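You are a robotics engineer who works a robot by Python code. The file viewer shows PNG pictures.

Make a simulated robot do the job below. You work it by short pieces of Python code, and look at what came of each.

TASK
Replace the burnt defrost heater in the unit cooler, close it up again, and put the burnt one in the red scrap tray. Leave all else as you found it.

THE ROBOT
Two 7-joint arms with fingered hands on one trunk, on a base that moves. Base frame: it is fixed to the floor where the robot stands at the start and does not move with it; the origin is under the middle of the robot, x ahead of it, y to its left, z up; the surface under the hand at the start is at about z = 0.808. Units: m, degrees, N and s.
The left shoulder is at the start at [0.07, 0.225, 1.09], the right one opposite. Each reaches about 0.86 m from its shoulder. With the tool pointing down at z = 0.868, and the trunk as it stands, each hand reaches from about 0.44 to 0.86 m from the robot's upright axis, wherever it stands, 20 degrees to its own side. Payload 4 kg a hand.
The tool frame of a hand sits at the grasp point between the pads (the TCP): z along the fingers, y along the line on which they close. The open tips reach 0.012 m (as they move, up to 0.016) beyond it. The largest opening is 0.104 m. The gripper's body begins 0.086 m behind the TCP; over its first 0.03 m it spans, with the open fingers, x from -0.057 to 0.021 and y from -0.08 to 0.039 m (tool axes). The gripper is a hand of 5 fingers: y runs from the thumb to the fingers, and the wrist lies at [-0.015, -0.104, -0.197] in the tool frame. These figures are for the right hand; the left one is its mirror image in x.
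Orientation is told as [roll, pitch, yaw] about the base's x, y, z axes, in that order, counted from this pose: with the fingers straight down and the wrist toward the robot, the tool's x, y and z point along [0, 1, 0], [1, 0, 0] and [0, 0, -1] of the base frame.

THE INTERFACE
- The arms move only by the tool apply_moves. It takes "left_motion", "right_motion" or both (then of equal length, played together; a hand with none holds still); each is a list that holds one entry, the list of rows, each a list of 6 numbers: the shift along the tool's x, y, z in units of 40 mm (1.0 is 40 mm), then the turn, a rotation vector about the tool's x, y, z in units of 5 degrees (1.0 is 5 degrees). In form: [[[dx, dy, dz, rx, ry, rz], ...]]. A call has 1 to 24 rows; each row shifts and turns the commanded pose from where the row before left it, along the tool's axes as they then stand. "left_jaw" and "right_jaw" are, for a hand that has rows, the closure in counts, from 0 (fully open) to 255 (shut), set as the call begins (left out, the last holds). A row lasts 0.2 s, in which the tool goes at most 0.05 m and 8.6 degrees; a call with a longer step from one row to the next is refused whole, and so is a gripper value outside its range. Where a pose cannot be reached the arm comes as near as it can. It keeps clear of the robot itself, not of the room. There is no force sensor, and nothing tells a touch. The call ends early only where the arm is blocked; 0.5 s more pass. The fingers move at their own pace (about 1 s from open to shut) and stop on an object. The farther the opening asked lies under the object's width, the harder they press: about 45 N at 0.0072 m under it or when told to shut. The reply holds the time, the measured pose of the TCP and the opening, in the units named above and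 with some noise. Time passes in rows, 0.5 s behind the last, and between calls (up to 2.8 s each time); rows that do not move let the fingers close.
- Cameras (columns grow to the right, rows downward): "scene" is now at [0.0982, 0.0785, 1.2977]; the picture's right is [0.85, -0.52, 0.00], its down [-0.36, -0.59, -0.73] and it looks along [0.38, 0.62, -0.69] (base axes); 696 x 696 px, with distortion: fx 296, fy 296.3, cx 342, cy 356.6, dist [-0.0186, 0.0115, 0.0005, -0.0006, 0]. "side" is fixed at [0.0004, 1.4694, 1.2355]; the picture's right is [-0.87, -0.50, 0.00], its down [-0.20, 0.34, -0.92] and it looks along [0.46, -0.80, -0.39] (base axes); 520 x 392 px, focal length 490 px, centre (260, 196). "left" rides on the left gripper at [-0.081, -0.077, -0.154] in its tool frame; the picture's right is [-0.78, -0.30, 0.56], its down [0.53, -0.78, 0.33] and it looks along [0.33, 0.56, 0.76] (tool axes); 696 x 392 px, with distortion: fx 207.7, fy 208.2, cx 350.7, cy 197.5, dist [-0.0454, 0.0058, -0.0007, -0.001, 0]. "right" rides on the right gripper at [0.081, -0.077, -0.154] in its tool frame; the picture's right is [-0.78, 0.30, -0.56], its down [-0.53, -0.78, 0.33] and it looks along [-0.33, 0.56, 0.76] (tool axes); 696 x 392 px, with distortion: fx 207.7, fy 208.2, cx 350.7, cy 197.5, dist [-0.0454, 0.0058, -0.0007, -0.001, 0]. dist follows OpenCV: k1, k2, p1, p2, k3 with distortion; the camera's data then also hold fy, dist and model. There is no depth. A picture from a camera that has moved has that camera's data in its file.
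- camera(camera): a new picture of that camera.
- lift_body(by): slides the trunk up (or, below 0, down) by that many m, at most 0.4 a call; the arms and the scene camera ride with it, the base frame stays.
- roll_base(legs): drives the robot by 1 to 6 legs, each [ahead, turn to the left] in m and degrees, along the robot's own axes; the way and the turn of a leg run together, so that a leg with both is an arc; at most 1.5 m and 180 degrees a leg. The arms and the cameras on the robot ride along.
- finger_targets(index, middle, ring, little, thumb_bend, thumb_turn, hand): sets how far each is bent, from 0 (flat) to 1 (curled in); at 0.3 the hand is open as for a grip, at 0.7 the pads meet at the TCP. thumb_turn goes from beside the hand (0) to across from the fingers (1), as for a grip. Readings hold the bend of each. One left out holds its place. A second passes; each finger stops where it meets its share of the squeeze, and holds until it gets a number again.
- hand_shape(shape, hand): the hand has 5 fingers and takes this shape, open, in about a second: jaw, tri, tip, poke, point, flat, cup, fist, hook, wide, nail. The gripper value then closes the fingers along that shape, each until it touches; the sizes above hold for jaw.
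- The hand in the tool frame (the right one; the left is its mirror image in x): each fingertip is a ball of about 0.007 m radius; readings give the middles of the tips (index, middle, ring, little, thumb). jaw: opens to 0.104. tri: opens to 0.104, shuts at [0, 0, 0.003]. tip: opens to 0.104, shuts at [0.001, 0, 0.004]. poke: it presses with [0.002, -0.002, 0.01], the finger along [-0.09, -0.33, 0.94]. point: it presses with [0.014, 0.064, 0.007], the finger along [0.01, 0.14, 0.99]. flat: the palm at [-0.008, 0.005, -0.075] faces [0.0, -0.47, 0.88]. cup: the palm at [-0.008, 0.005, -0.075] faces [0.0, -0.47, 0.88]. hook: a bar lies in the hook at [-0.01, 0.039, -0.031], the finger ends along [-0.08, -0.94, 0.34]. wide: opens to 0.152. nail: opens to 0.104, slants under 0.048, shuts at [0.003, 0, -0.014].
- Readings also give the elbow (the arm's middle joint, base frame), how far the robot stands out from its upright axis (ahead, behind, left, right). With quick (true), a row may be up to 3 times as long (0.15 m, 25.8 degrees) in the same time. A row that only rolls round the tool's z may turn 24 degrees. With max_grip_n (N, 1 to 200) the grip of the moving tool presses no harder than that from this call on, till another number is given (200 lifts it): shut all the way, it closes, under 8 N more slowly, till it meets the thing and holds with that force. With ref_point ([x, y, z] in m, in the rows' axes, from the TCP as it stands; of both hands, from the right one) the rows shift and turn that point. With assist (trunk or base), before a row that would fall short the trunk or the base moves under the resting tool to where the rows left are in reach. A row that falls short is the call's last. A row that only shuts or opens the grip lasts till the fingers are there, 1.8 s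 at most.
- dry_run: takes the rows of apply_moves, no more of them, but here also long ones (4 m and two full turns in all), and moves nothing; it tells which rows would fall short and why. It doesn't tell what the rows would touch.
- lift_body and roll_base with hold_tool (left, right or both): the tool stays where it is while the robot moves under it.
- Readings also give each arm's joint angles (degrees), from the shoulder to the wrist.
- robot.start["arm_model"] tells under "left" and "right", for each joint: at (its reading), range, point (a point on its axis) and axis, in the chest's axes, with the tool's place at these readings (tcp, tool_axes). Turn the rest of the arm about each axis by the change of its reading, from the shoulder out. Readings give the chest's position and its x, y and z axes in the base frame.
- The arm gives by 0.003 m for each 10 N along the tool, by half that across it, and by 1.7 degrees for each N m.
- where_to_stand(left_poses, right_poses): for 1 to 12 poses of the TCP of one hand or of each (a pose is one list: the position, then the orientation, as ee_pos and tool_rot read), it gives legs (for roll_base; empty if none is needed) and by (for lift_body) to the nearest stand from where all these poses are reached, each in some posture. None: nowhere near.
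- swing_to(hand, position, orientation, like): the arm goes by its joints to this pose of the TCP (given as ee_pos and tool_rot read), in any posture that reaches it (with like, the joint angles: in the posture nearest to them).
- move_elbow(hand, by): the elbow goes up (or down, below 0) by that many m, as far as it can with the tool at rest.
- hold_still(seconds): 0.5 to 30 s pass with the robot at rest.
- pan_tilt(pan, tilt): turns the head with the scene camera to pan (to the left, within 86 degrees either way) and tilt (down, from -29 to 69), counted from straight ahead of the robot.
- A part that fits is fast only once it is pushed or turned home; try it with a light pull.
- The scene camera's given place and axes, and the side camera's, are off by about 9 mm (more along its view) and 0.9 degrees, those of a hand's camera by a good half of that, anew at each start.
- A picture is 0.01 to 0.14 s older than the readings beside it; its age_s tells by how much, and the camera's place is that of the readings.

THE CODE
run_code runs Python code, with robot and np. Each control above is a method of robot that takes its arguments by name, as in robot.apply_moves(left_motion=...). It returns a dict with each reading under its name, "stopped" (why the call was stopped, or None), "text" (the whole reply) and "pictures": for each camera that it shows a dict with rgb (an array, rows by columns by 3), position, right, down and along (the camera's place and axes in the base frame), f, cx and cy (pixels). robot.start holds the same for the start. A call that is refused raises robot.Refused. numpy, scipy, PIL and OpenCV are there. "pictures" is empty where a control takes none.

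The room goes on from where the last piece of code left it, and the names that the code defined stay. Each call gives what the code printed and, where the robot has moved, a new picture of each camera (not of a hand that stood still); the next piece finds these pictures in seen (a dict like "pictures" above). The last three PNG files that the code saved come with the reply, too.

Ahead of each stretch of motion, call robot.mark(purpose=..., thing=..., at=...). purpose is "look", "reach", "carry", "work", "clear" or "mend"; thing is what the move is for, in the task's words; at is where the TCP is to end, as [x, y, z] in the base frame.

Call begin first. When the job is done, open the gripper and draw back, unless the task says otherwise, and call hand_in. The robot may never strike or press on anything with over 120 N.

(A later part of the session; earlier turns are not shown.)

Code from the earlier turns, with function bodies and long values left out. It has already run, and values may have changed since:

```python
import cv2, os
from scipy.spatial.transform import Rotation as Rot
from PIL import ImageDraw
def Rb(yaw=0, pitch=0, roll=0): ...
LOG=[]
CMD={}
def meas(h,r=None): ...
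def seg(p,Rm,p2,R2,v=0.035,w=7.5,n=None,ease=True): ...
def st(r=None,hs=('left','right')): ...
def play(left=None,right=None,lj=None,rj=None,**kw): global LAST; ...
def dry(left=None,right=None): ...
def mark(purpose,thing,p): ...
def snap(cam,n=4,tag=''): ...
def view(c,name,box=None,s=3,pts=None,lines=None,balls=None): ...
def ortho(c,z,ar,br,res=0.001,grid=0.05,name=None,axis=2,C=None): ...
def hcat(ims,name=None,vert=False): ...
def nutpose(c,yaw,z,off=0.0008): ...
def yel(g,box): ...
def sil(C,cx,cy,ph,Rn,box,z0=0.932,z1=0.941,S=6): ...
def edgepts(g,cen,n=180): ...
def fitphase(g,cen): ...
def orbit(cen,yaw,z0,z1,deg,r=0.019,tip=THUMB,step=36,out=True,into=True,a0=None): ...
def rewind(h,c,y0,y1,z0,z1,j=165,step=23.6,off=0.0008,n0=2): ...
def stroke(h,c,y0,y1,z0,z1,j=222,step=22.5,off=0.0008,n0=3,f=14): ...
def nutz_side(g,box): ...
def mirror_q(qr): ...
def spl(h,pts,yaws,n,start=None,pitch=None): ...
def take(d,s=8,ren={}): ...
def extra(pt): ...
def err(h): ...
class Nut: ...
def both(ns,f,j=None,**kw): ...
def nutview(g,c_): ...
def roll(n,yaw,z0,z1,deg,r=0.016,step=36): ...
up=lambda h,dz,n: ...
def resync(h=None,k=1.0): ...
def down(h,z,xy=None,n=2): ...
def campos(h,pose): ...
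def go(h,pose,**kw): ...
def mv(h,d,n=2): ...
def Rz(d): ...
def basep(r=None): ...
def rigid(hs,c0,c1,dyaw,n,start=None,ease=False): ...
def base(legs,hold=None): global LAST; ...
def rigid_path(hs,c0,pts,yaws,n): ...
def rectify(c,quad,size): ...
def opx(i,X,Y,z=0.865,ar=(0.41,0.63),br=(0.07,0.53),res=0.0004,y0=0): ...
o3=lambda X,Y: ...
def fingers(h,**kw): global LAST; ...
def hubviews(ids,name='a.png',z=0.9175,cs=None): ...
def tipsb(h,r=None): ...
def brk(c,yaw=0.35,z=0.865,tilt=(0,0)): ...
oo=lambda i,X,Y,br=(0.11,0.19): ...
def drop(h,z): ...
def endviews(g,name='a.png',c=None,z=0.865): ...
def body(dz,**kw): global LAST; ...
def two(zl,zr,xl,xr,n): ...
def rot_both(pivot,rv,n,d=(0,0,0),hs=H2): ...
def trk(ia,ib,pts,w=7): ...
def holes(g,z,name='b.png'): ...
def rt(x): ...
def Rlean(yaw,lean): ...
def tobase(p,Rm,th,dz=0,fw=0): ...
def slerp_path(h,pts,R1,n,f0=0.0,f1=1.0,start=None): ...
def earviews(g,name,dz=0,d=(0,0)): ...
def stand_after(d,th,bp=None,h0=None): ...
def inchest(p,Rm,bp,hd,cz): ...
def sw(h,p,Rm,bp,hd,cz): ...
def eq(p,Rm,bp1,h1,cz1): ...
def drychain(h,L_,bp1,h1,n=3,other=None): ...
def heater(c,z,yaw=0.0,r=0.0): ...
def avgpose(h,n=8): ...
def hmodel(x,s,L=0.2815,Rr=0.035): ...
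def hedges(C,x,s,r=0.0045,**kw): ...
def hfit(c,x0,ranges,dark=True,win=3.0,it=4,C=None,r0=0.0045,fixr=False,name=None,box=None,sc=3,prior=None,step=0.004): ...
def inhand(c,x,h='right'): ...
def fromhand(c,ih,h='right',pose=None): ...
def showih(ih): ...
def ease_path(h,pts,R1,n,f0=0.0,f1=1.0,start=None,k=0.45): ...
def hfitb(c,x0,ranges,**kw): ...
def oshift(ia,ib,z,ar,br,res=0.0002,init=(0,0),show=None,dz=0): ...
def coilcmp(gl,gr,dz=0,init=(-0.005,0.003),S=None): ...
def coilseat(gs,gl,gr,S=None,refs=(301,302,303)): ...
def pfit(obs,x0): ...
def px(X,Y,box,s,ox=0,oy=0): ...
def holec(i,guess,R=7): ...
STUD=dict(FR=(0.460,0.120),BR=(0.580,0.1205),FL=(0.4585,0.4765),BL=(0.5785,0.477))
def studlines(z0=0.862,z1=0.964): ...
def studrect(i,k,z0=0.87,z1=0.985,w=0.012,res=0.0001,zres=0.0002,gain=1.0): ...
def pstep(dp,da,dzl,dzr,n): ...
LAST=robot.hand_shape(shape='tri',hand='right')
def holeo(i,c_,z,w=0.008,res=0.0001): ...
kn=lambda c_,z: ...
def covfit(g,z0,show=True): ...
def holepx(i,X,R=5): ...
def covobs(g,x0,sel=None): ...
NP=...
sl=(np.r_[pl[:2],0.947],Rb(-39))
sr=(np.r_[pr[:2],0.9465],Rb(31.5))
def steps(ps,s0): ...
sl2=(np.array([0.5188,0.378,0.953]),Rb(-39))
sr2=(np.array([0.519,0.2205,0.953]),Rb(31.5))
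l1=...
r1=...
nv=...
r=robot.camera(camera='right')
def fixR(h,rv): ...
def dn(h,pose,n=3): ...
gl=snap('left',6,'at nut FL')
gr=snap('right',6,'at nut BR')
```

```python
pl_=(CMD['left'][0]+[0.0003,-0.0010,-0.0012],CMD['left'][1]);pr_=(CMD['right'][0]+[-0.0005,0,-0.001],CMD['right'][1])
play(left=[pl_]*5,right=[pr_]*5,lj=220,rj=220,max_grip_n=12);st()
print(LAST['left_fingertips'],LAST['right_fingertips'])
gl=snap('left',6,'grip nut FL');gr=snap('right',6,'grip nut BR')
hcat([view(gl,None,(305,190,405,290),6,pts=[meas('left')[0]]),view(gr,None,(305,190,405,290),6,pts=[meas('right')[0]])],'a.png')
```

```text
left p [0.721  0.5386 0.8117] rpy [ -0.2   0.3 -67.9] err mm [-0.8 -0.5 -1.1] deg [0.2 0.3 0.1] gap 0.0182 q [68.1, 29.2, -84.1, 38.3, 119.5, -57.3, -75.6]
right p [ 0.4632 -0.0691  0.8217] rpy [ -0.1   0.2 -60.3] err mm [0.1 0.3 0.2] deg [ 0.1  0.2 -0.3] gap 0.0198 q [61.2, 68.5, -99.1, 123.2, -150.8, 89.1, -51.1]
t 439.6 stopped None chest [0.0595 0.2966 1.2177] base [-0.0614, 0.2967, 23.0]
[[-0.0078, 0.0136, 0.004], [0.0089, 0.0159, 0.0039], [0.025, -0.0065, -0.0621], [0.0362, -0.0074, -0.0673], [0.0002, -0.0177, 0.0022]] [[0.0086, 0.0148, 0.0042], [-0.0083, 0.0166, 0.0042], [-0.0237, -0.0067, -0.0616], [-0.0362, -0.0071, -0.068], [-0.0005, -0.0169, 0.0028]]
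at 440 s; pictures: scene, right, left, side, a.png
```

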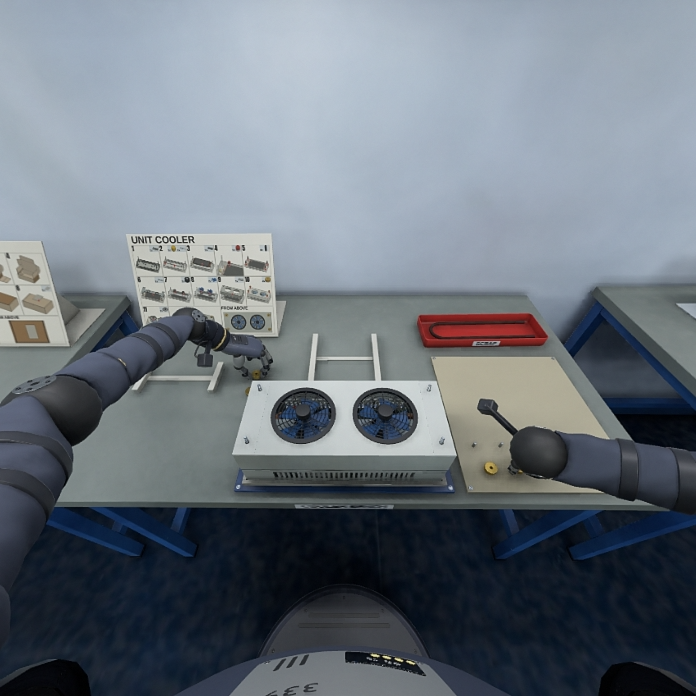

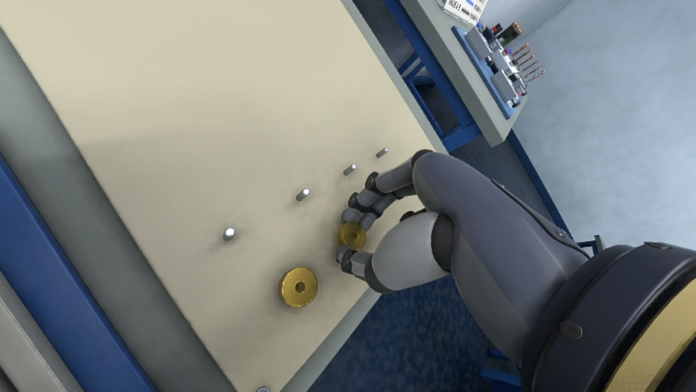

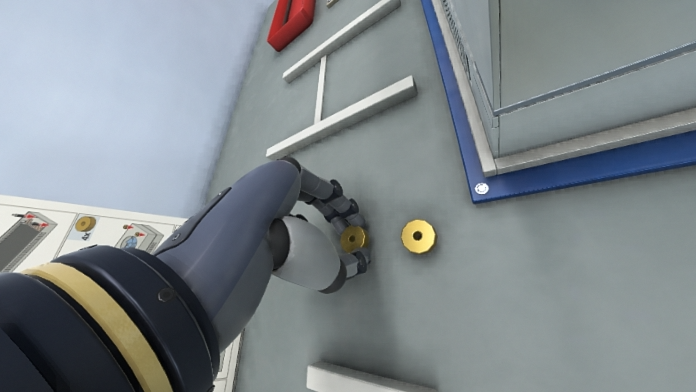

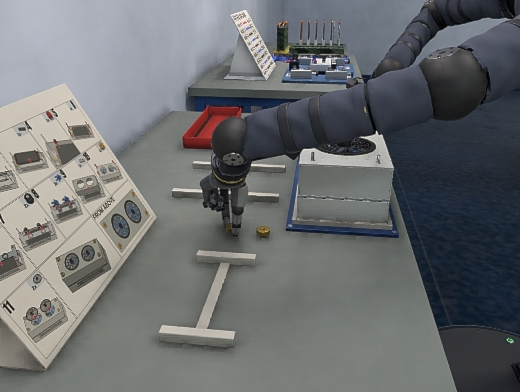

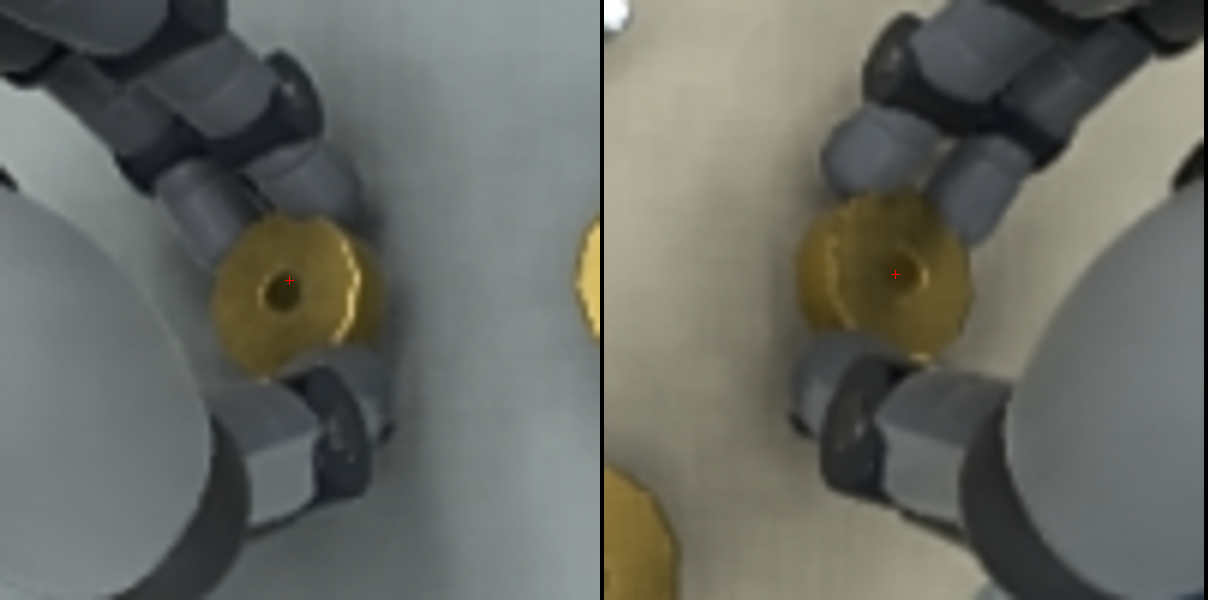

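```python
def hov(k,z): return np.r_[STUD[k],z]
pl=CMD['left'][0];pr=CMD['right'][0]
l1=ease_path('left',[pl+[0,0,0.03],(0.70,0.542,0.93),(0.62,0.53,0.99),(0.50,0.49,0.995),hov('FL',0.972)],Rb(40),18,f0=0.03,f1=1.0,k=0.3)
r1=ease_path('right',[pr+[0,0,0.03],(0.485,-0.045,0.93),(0.53,0.03,0.985),(0.57,0.10,0.99),hov('BR',0.972)],Rb(40),18,f0=0.03,f1=1.0,k=0.3)
print(steps(l1,CMD['left']),steps(r1,CMD['right']))
r=dry(left=l1,right=r1)
if 'every row' in r['text'] and max(steps(l1,CMD['left'])[1],steps(r1,CMD['right'])[1])<8.6:
    mark('carry','back right and front left cover nuts',hov('BR',0.945))
    play(left=l1,right=r1);st()
    gl=snap('left',10,'nut over FL');gr=snap('right',10,'nut over BR');sd=snap('side',10);sc=snap('scene',8)
    def sl_(k): return [np.array([np.r_[STUD[k],0.927],np.r_[STUD[k],0.945]])]
    hcat([view(gl,None,(315,190,415,290),7,pts=[meas('left')[0]],lines=sl_('FL')),view(gr,None,(290,190,390,290),7,pts=[meas('right')[0]],lines=sl_('BR'))],'a.png')
```

```text
(np.float64(0.0282), np.float64(7.2)) (np.float64(0.0231), np.float64(6.7))
every row is in reach
left fingertips at the last pose, as now bent (base frame): [[0.252, 0.624, 0.969], [0.238, 0.635, 0.969], [0.213, 0.622, 1.035], [0.203, 0.626, 1.04], [0.23, 0.601, 0.971]]
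right fingertips at the last pose, as now bent (base frame): [[0.487, 0.354, 0.968], [0.504, 0.348, 0.968], [0.507, 0.319, 1.034], [0.517, 0.313, 1.04], [0.481, 0.321, 0.969]]
left p [0.4596 0.4761 0.9723] rpy [-0.1 -0.1 39.9] err mm [ 1.1 -0.4  0.3] deg [-0.  -0.1 -0.1] gap 0.0183 q [95.8, 40.2, -107.7, 138.2, 57.5, -105.2, 137.2]
right p [0.5803 0.121  0.9723] rpy [-0.2  0.  39.9] err mm [0.3 0.5 0.3] deg [-0.2 -0.1 -0.1] gap 0.0191 q [82.9, 59.1, -90.4, 113.7, -108.0, 50.1, -160.0]
t 443.8 stopped None chest [0.0581 0.2969 1.2195] base [-0.0614, 0.2967, 23.0]
at 444 s; pictures: scene, right, left, side, a.png
```

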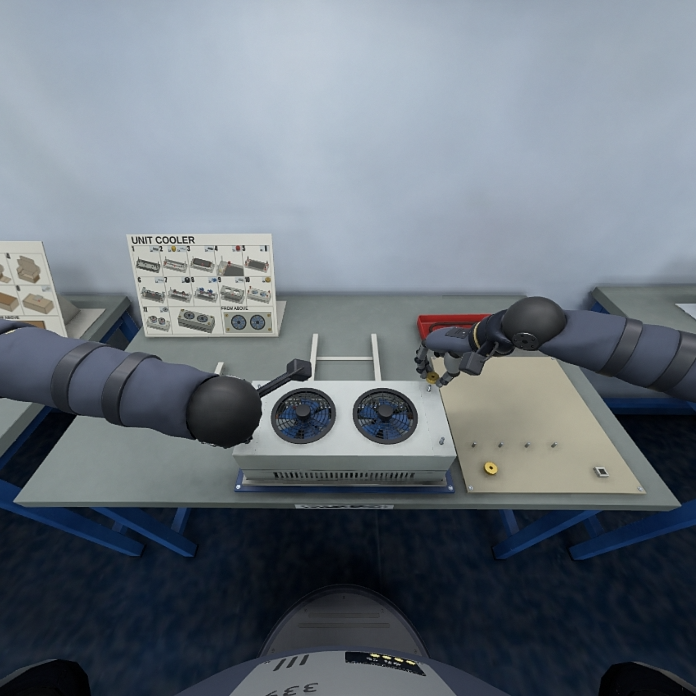

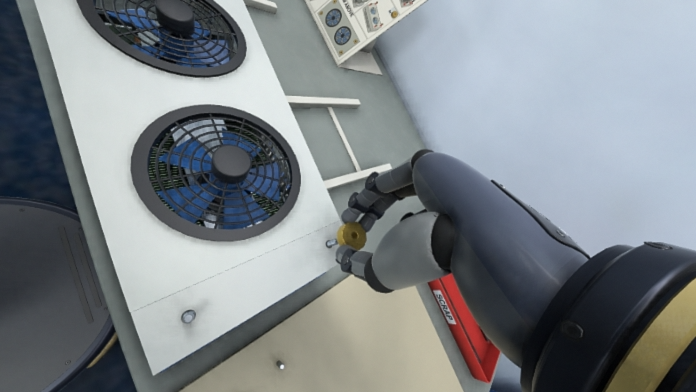

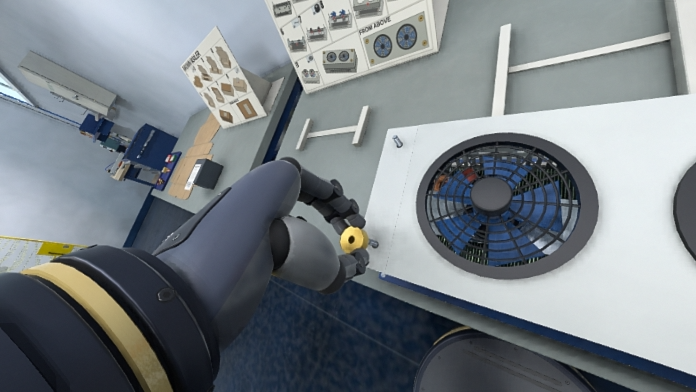

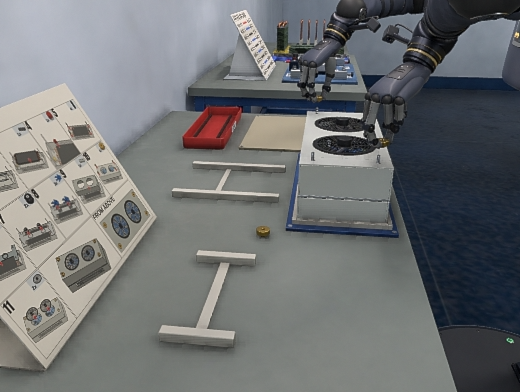

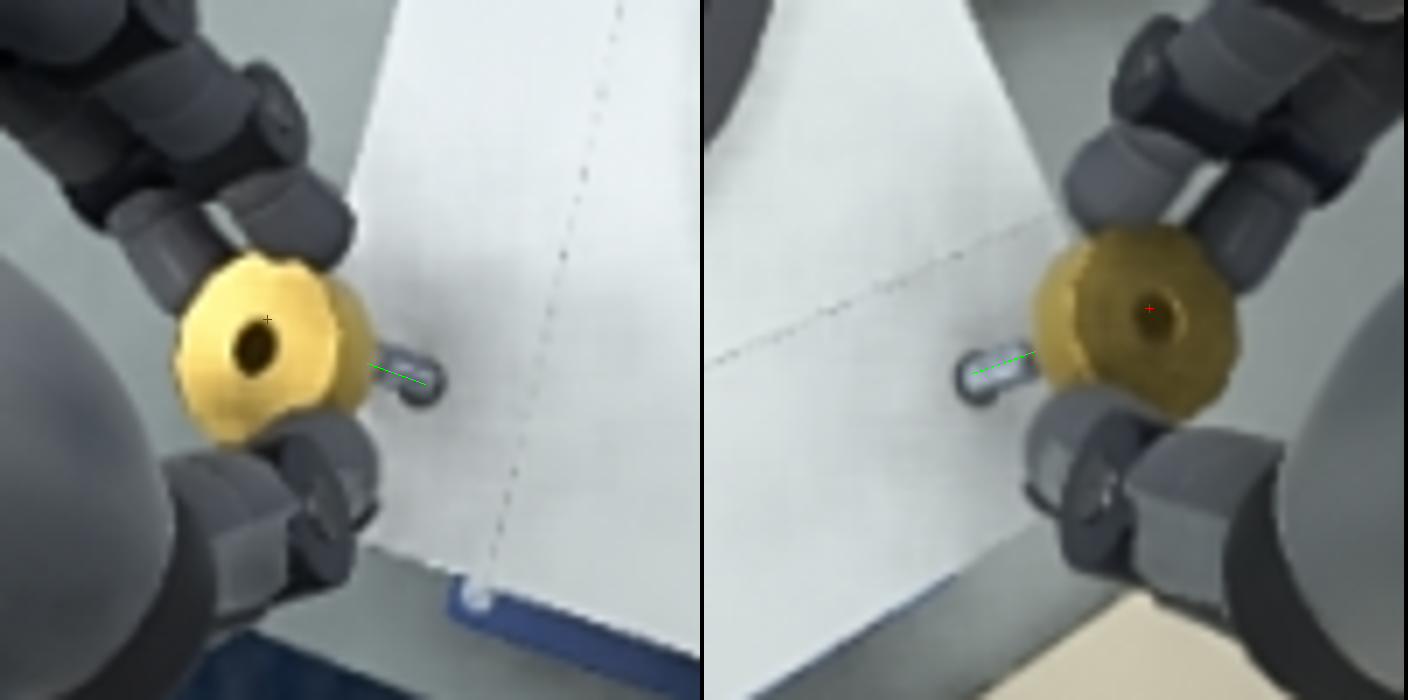

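```python
g0l,g0r=[g for g in LOG if g['tag']=='grip nut FL'][-1],[g for g in LOG if g['tag']=='grip nut BR'][-1]
print(LAST['left_fingertips'],LAST['right_fingertips'])
hcat([hcat([view(g0l,None,(333,218,383,262),14),view(gl,None,(333,218,383,262),14)]),hcat([view(g0r,None,(322,214,372,258),14),view(gr,None,(322,214,372,258),14)])],'a.png',vert=True)
hcat([view(sd,None,(355,120,405,170),14,lines=sl_('FL')),view(sd,None,(295,75,345,125),14,lines=sl_('BR'))],'b.png')
view(sc,'c.png',(405,355,455,405),14,lines=sl_('BR'))
```

```text
[[-0.0081, 0.012, 0.0039], [0.0088, 0.0154, 0.0042], [0.0252, -0.0044, -0.0663], [0.0369, -0.0068, -0.0703], [0.0007, -0.0177, 0.0016]] [[0.0079, 0.0142, 0.0034], [-0.0088, 0.0159, 0.0033], [-0.0253, -0.0039, -0.0661], [-0.037, -0.0053, -0.0713], [0.0012, -0.0169, 0.0026]]
at 444 s; pictures: a.png, b.png, c.png
```

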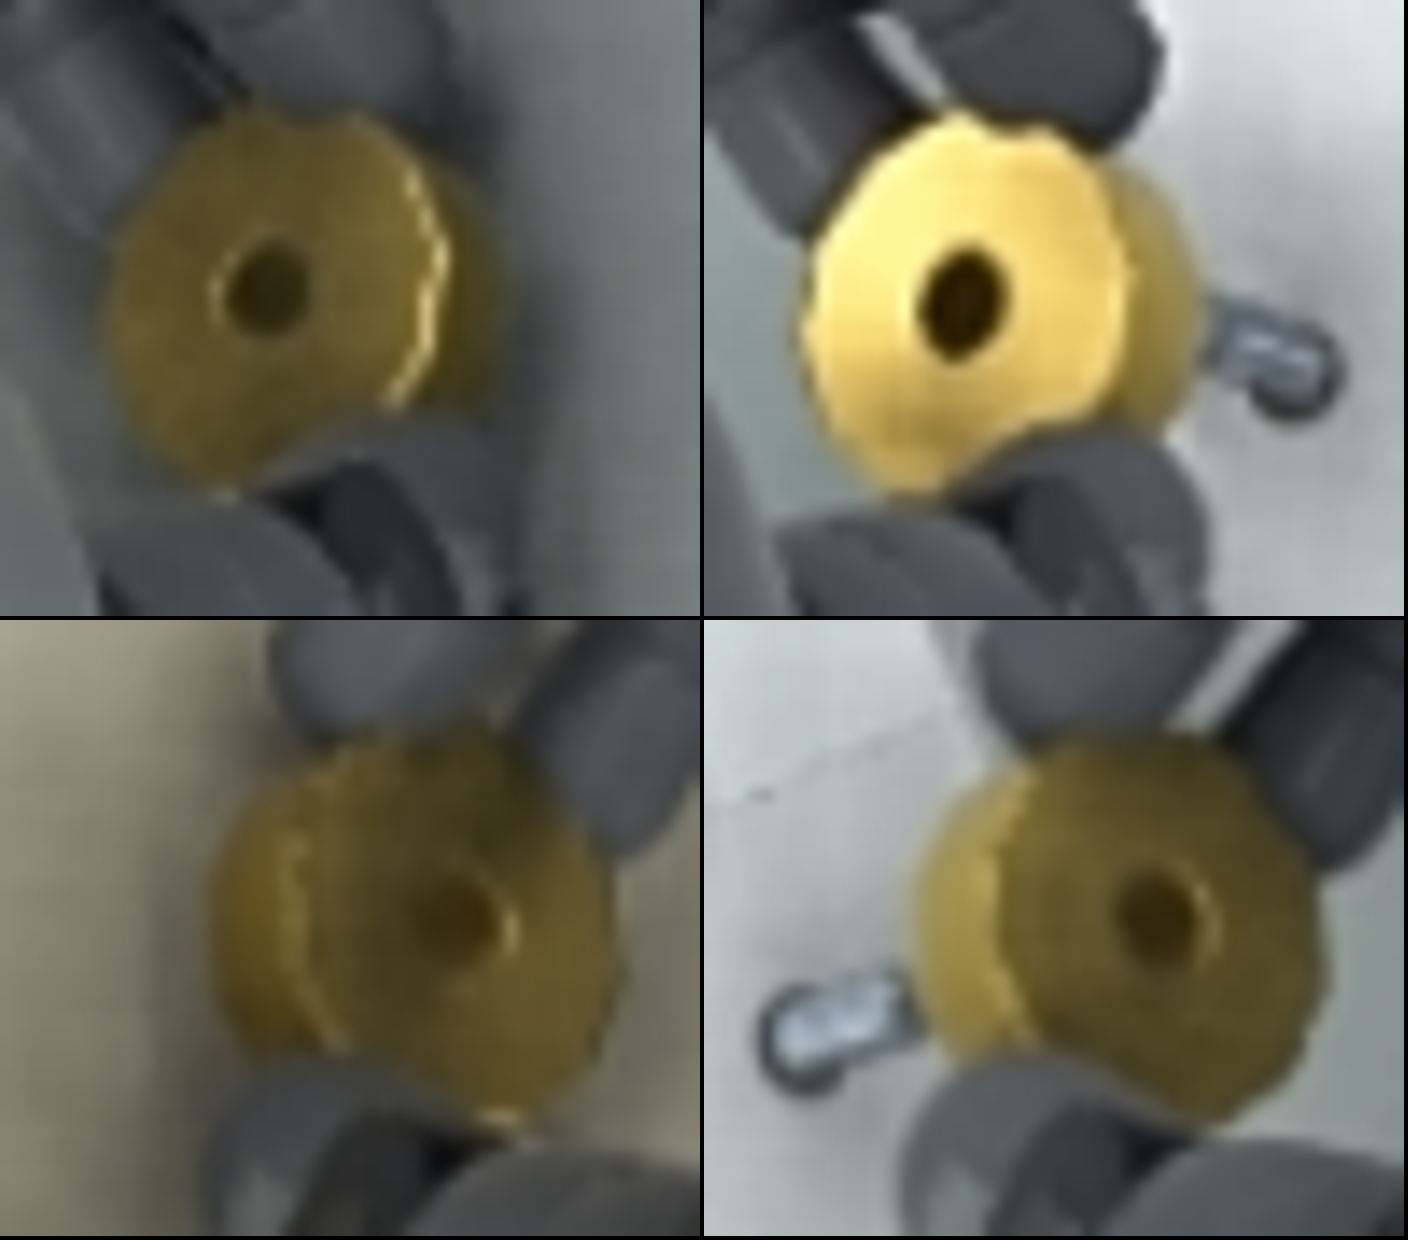

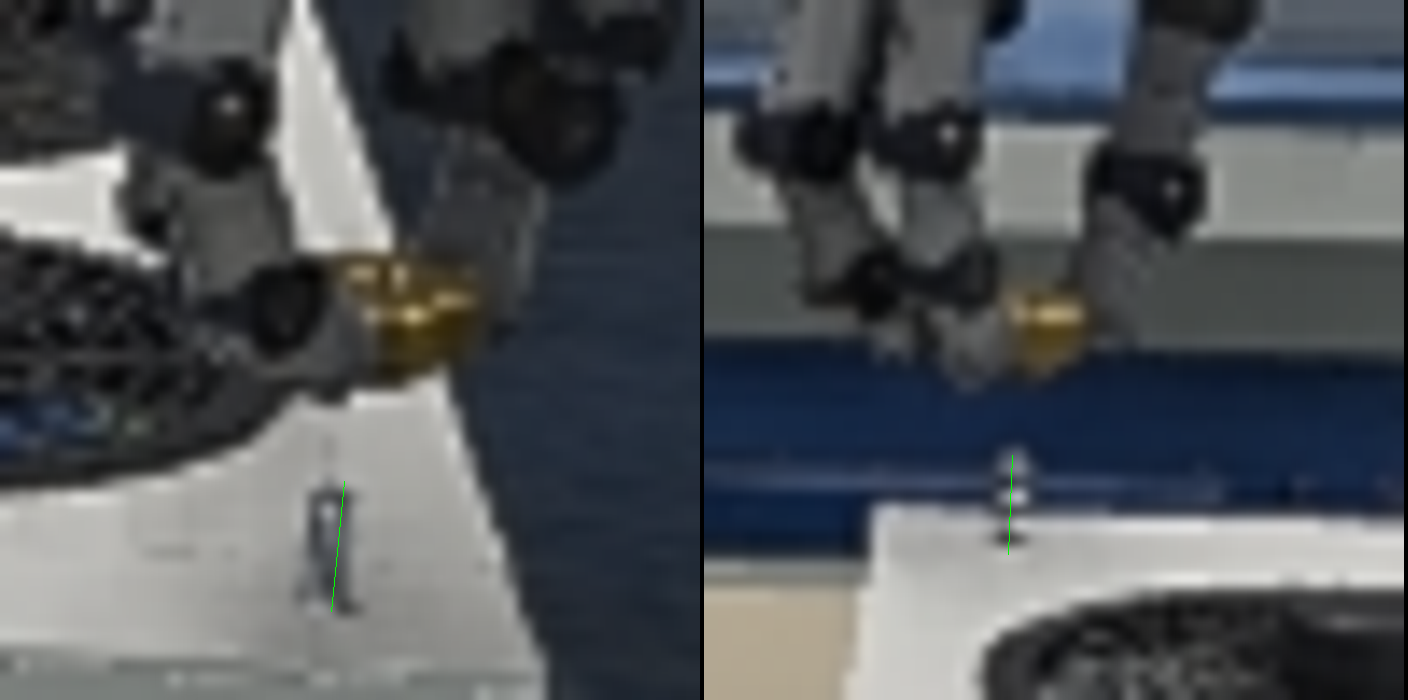

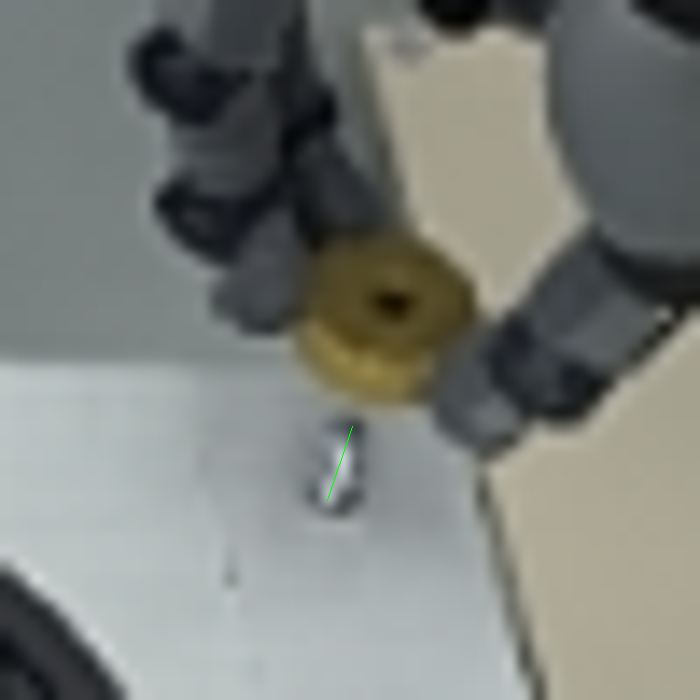

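```python
def pxv(x,y,box,s,ox=0,oy=0): return ((x-ox+0.5)/s-0.5+box[0],(y-oy+0.5)/s-0.5+box[1])
zl=meas('left')[0][2];zr=meas('right')[0][2]
def two_(g,k,zn):
    c_=np.r_[STUD[k],0]
    return hcat([nv(g,c_,zn,w=0.017,res=0.00008),nv(g,c_,0.927,w=0.017,res=0.00008)])
hcat([two_(gl,'FL',zl+0.0018),two_(gr,'BR',zr+0.0004)],'a.png',vert=True)
hcat([studrect(gl['id'],'FL',z0=0.915,z1=0.985,w=0.016,zres=0.0001),studrect(sd['id'],'FL',z0=0.915,z1=0.985,w=0.016,zres=0.0001),studrect(gr['id'],'BR',z0=0.915,z1=0.985,w=0.016,zres=0.0001),studrect(sd['id'],'BR',z0=0.915,z1=0.985,w=0.016,zres=0.0001),studrect(sc['id'],'BR',z0=0.915,z1=0.985,w=0.016,zres=0.0001)],'b.png')
```

```text
at 444 s; pictures: a.png, b.png
```

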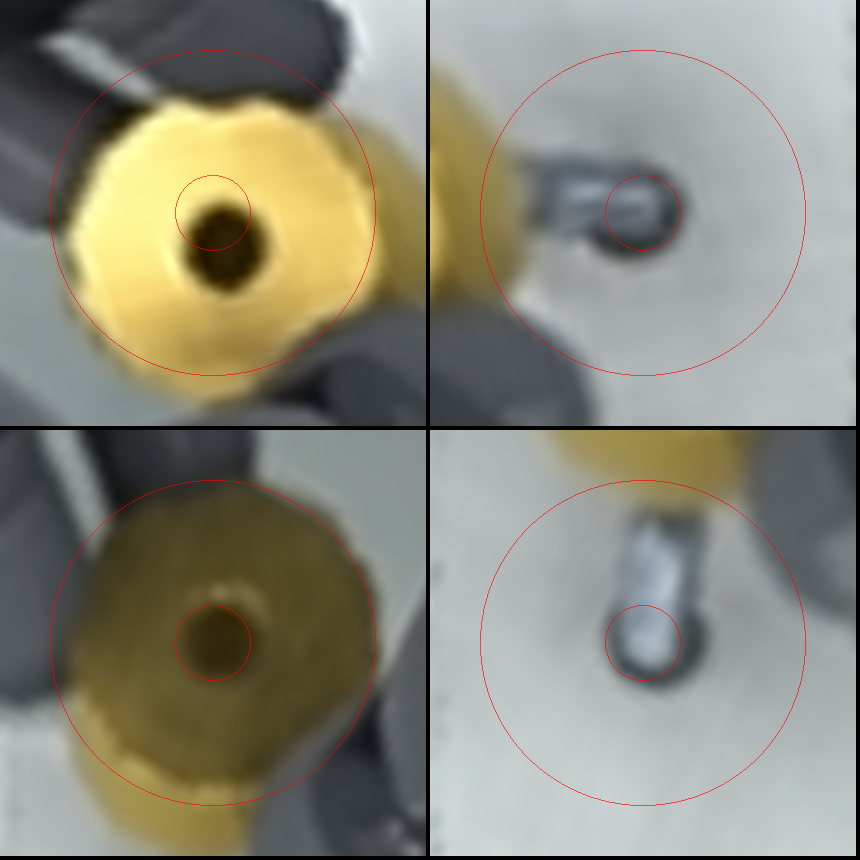

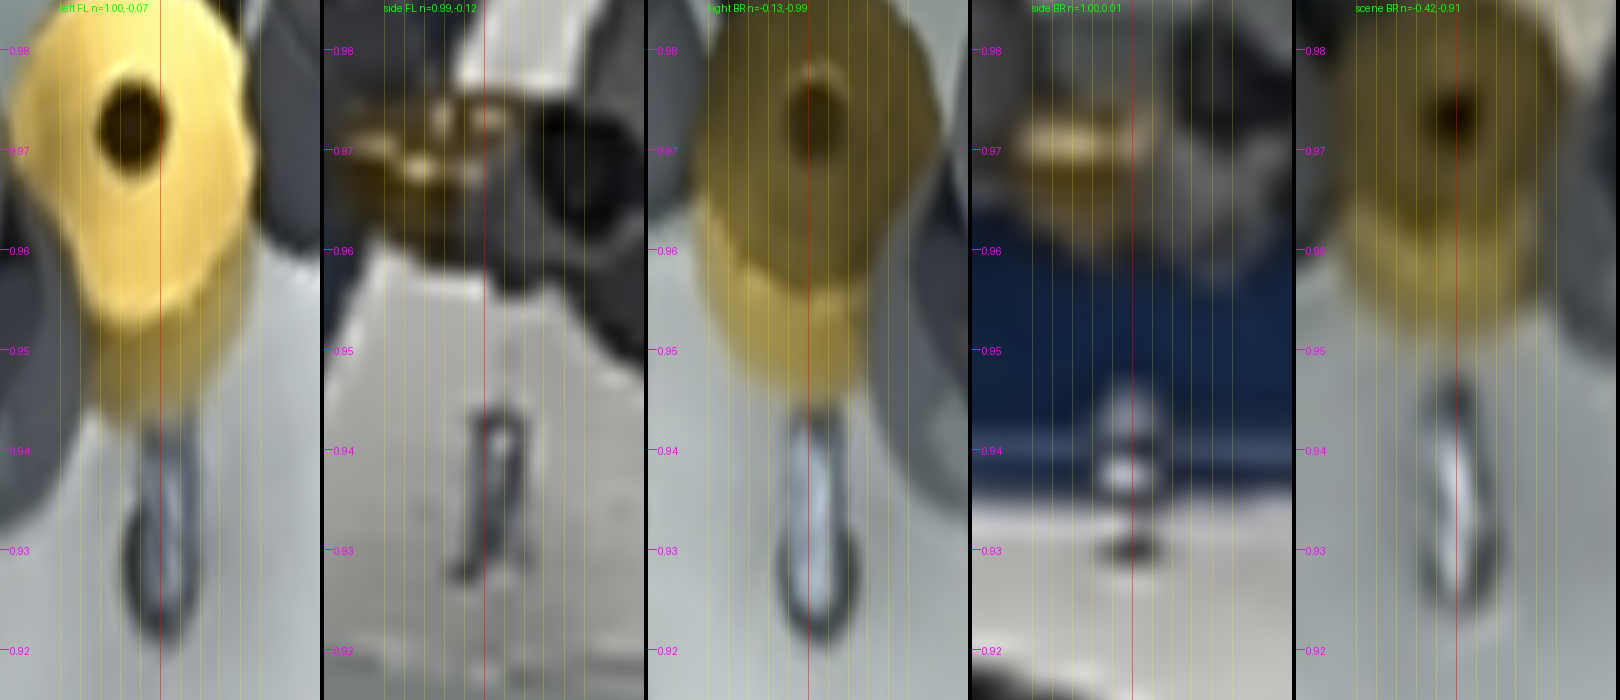

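```python
def gto(h,d,z,n=2):
    p,Rm=CMD[h];q=np.r_[p[:2]+np.array(d)*1e-3,z]
    return seg(p,Rm,q,Rm,n=n)
play(left=gto('left',(3.7,1.4),0.9592),right=gto('right',(0,-0.3),0.9605));st()
def chk(kl,kr,dl,dr,tag=''):
    global gl,gr,sd,sc
    gl=snap('left',10,tag);gr=snap('right',10,tag);sd=snap('side',12,tag);sc=snap('scene',8,tag)
    zl=(meas('left')[0][2]+CMD['left'][0][2])/2;zr=(meas('right')[0][2]+CMD['right'][0][2])/2
    hcat([two_(gl,kl,zl+dl),two_(gr,kr,zr+dr)],'a.png',vert=True)
    f=lambda g,k:studrect(g['id'],k,z0=0.912,z1=0.975,w=0.015,zres=0.0001)
    hcat([f(gl,kl),f(sd,kl),f(gr,kr),f(sd,kr),f(sc,kr)],'b.png')
chk('FL','BR',0.0018,0.0004,'nuts just above')
```

```text
left p [0.4617 0.4772 0.9592] rpy [ 0.   0.  39.7] err mm [-0.5 -0.7  0. ] deg [ 0.   0.  -0.3] gap 0.0186 q [94.1, 40.3, -109.1, 137.1, 54.9, -104.1, 136.8]
right p [0.5804 0.1204 0.9594] rpy [-0.2  0.1 39.9] err mm [ 0.4  0.2 -1.1] deg [-0.2 -0.1 -0.1] gap 0.0181 q [81.5, 58.9, -90.9, 113.3, -109.5, 48.9, -159.7]
t 444.7 stopped None chest [0.0584 0.2964 1.2195] base [-0.0614, 0.2967, 23.0]
at 445 s; pictures: scene, right, left, side, a.png, b.png
```

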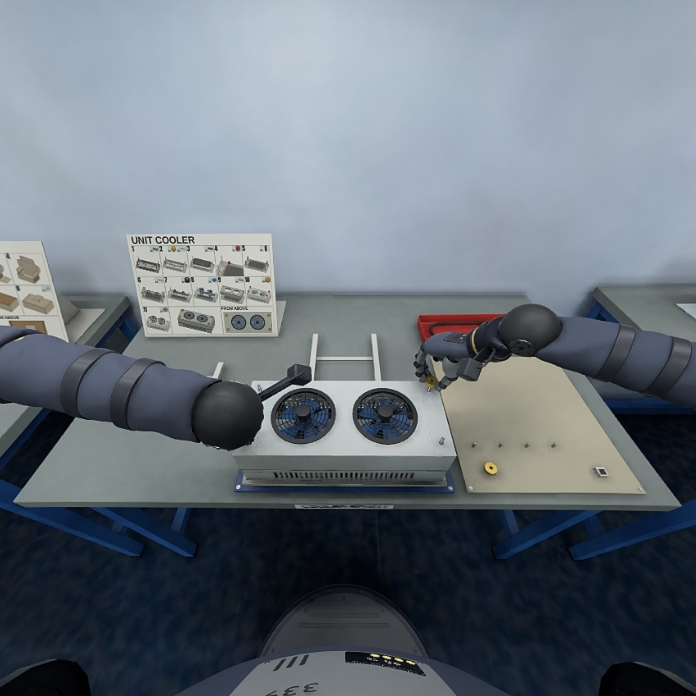

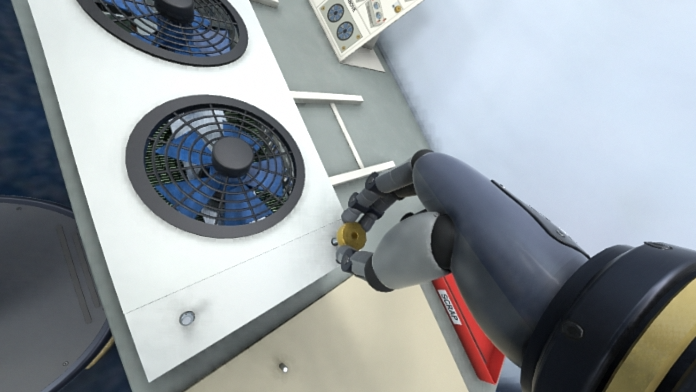

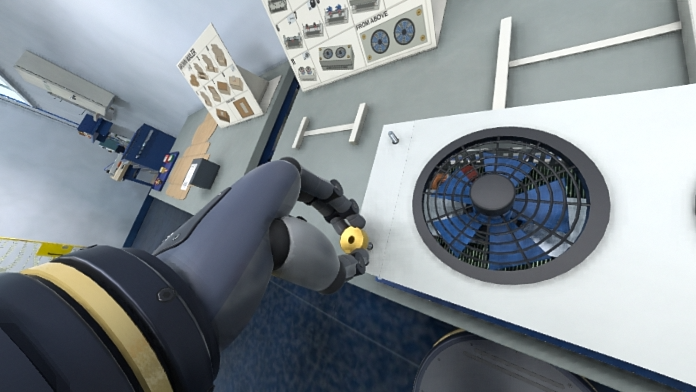

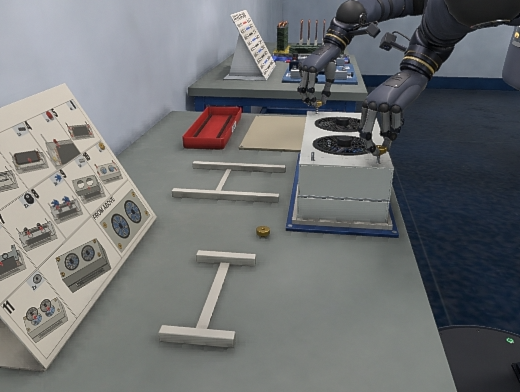

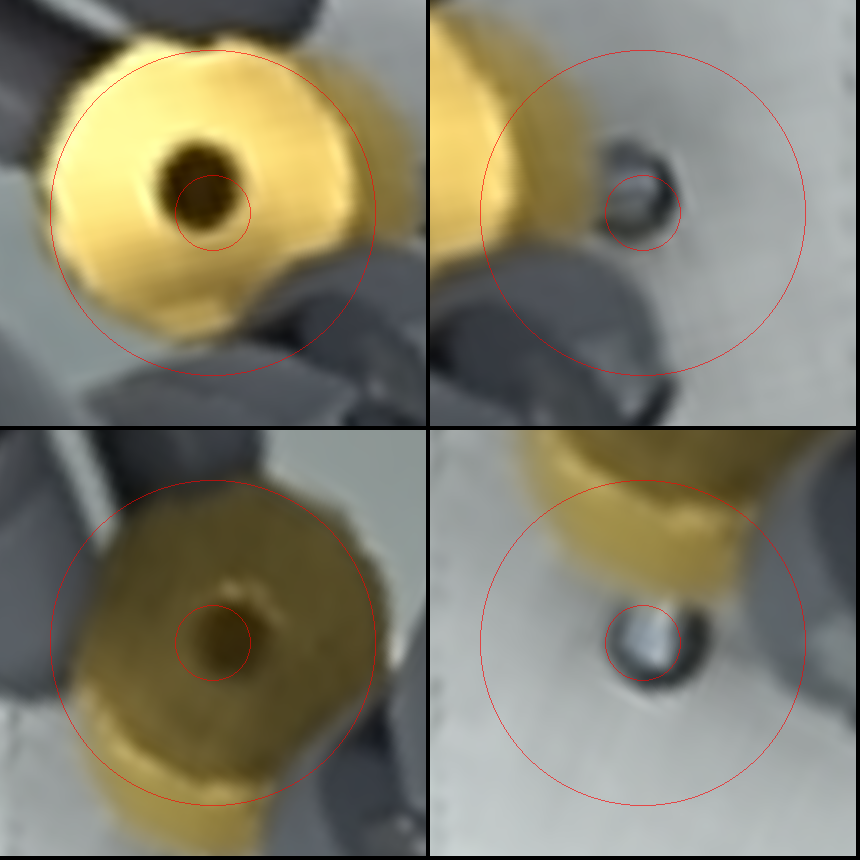

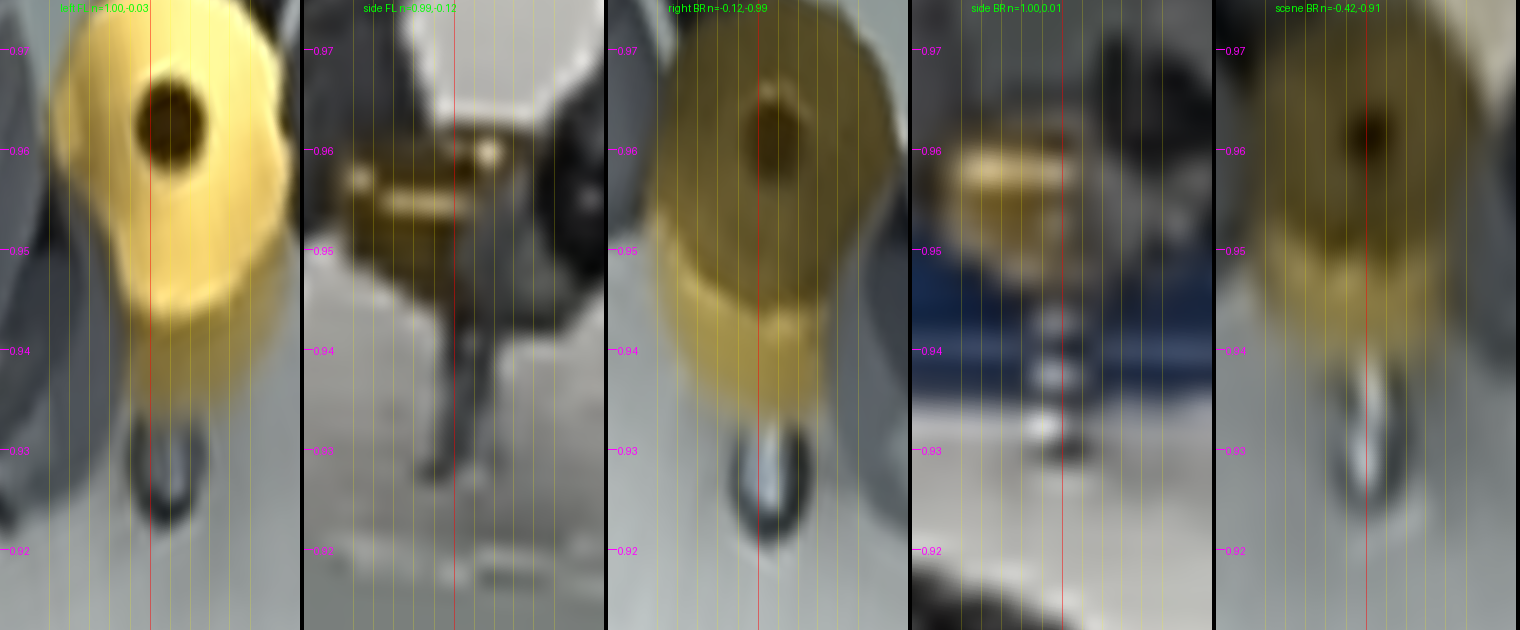

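```python
def holepx(g):
    h=g['cam'];x0,y0=(352,239) if h=='left' else (355,235)
    im=cv2.GaussianBlur(g['rgb'][...,0].astype('f4'),(0,0),1.2);w=im[y0-6:y0+7,x0-6:x0+7]
    j,i=np.unravel_index(w.argmin(),w.shape);yy,xx=j+y0-6,i+x0-6
    w=im[yy-4:yy+5,xx-4:xx+5];t=np.clip(np.percentile(w,55)-w,0,None);Y,X=np.mgrid[yy-4:yy+5,xx-4:xx+5]
    return np.array([(t*X).sum()/t.sum(),(t*Y).sum()/t.sum()])
h0=(holepx(gl),holepx(gr));print(h0)
def lower(h,d,zs):
    p,Rm=CMD[h];return [(np.r_[p[:2]+np.array(d)*1e-3,z],Rm) for z in zs]
play(left=lower('left',(0.3,0.2),(0.958,0.9555,0.953)),right=lower('right',(0,0.4),(0.9595,0.957,0.9545)));st()
gl=snap('left',8);gr=snap('right',8);print(holepx(gl)-h0[0],holepx(gr)-h0[1])
hcat([view(gl,None,(333,218,383,262),14),view(gr,None,(322,214,372,258),14)],'a.png')
```

```text
(array([350.8656, 239.6365]), array([353.6444, 235.7882]))
left p [0.4617 0.4759 0.9537] rpy [-0.1  0.1 39.7] err mm [-0.8 -2.2  0.7] deg [-0.1  0.  -0.3] gap 0.0188 q [93.4, 40.2, -109.6, 136.8, 53.8, -103.7, 137.0]
right p [0.5818 0.121  0.9559] rpy [-0.1  0.1 39.9] err mm [1.8 0.4 1.4] deg [-0.1  0.  -0.1] gap 0.0175 q [80.8, 58.7, -91.2, 113.0, -110.2, 48.2, -159.5]
t 445.6 stopped None chest [0.0587 0.2964 1.2197] base [-0.0614, 0.2967, 23.0]
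[0.2008 0.3046] [-0.0041 -0.1027]
at 446 s; pictures: scene, right, left, side, a.png
```

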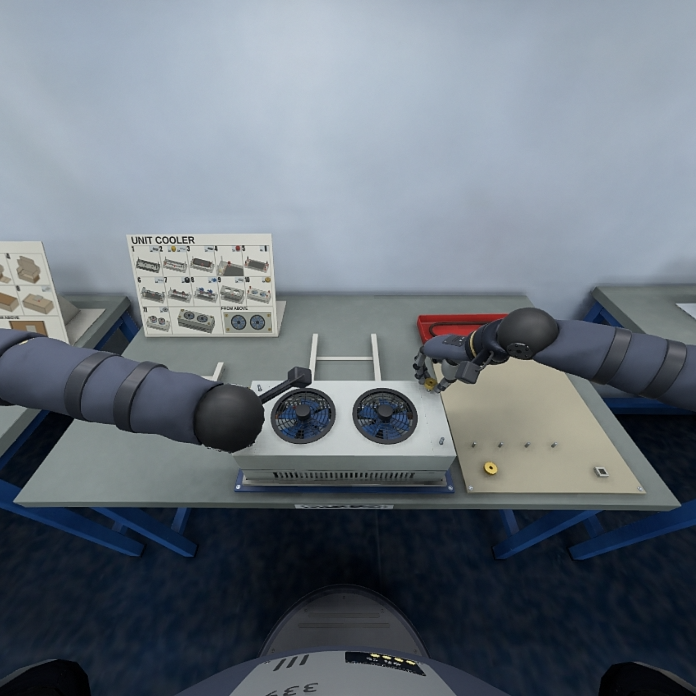

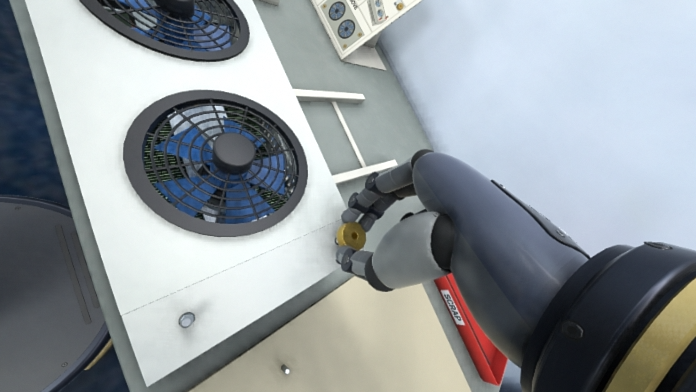

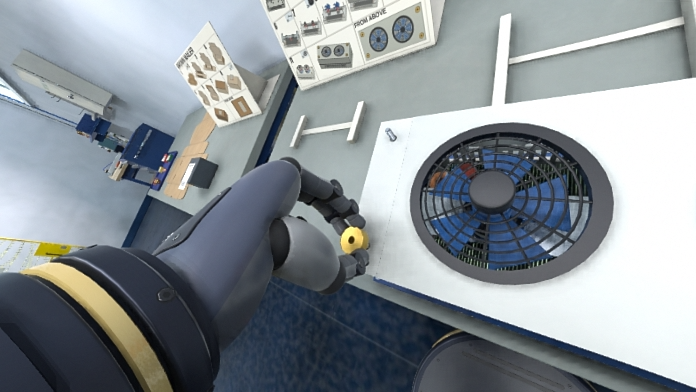

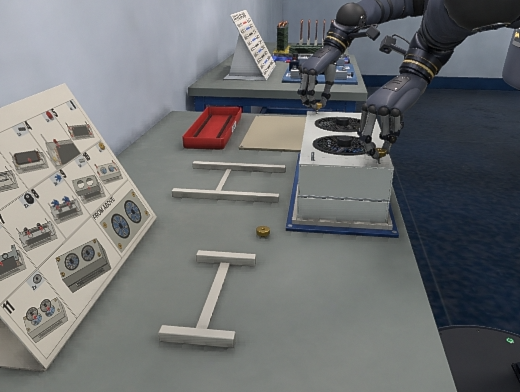

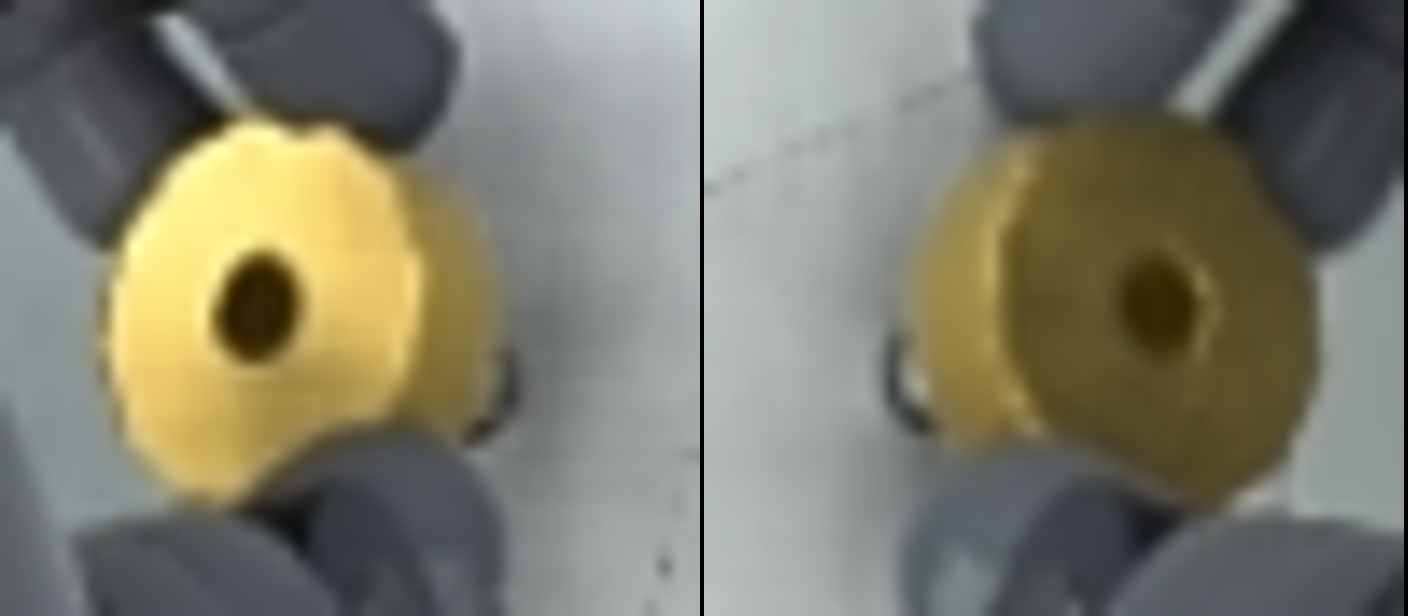

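```python
play(left=lower('left',(0,0),(0.950,0.947,0.9445,0.9428)),right=lower('right',(0,0),(0.951,0.948,0.9455,0.9438)));st()
gl=snap('left',8,'nut on FL');gr=snap('right',8,'nut on BR');sd=snap('side',10,'nuts on');print(holepx(gl)-h0[0],holepx(gr)-h0[1])
hcat([view(gl,None,(333,218,383,262),14),view(gr,None,(322,214,372,258),14)],'a.png')
f=lambda g,k:studrect(g['id'],k,z0=0.912,z1=0.975,w=0.015,zres=0.0001)
hcat([f(gl,'FL'),f(sd,'FL'),f(gr,'BR'),f(sd,'BR')],'b.png')
```

```text
left p [0.4637 0.477  0.9448] rpy [-0.2 -0.1 39.8] err mm [ 1.2 -1.1  2. ] deg [-0.1 -0.2 -0.2] gap 0.018 q [92.1, 39.9, -110.5, 136.2, 52.0, -103.3, 137.4]
right p [0.5803 0.1203 0.9464] rpy [-0.2  0.  39.9] err mm [ 0.3 -0.3  2.6] deg [-0.2 -0.1 -0.1] gap 0.0192 q [79.7, 58.5, -91.5, 112.6, -111.6, 47.2, -159.2]
t 446.9 stopped None chest [0.0577 0.2959 1.2197] base [-0.0614, 0.2967, 23.0]
[0.2633 1.9004] [0.8906 2.8244]
at 447 s; pictures: scene, right, left, side, a.png, b.png
```

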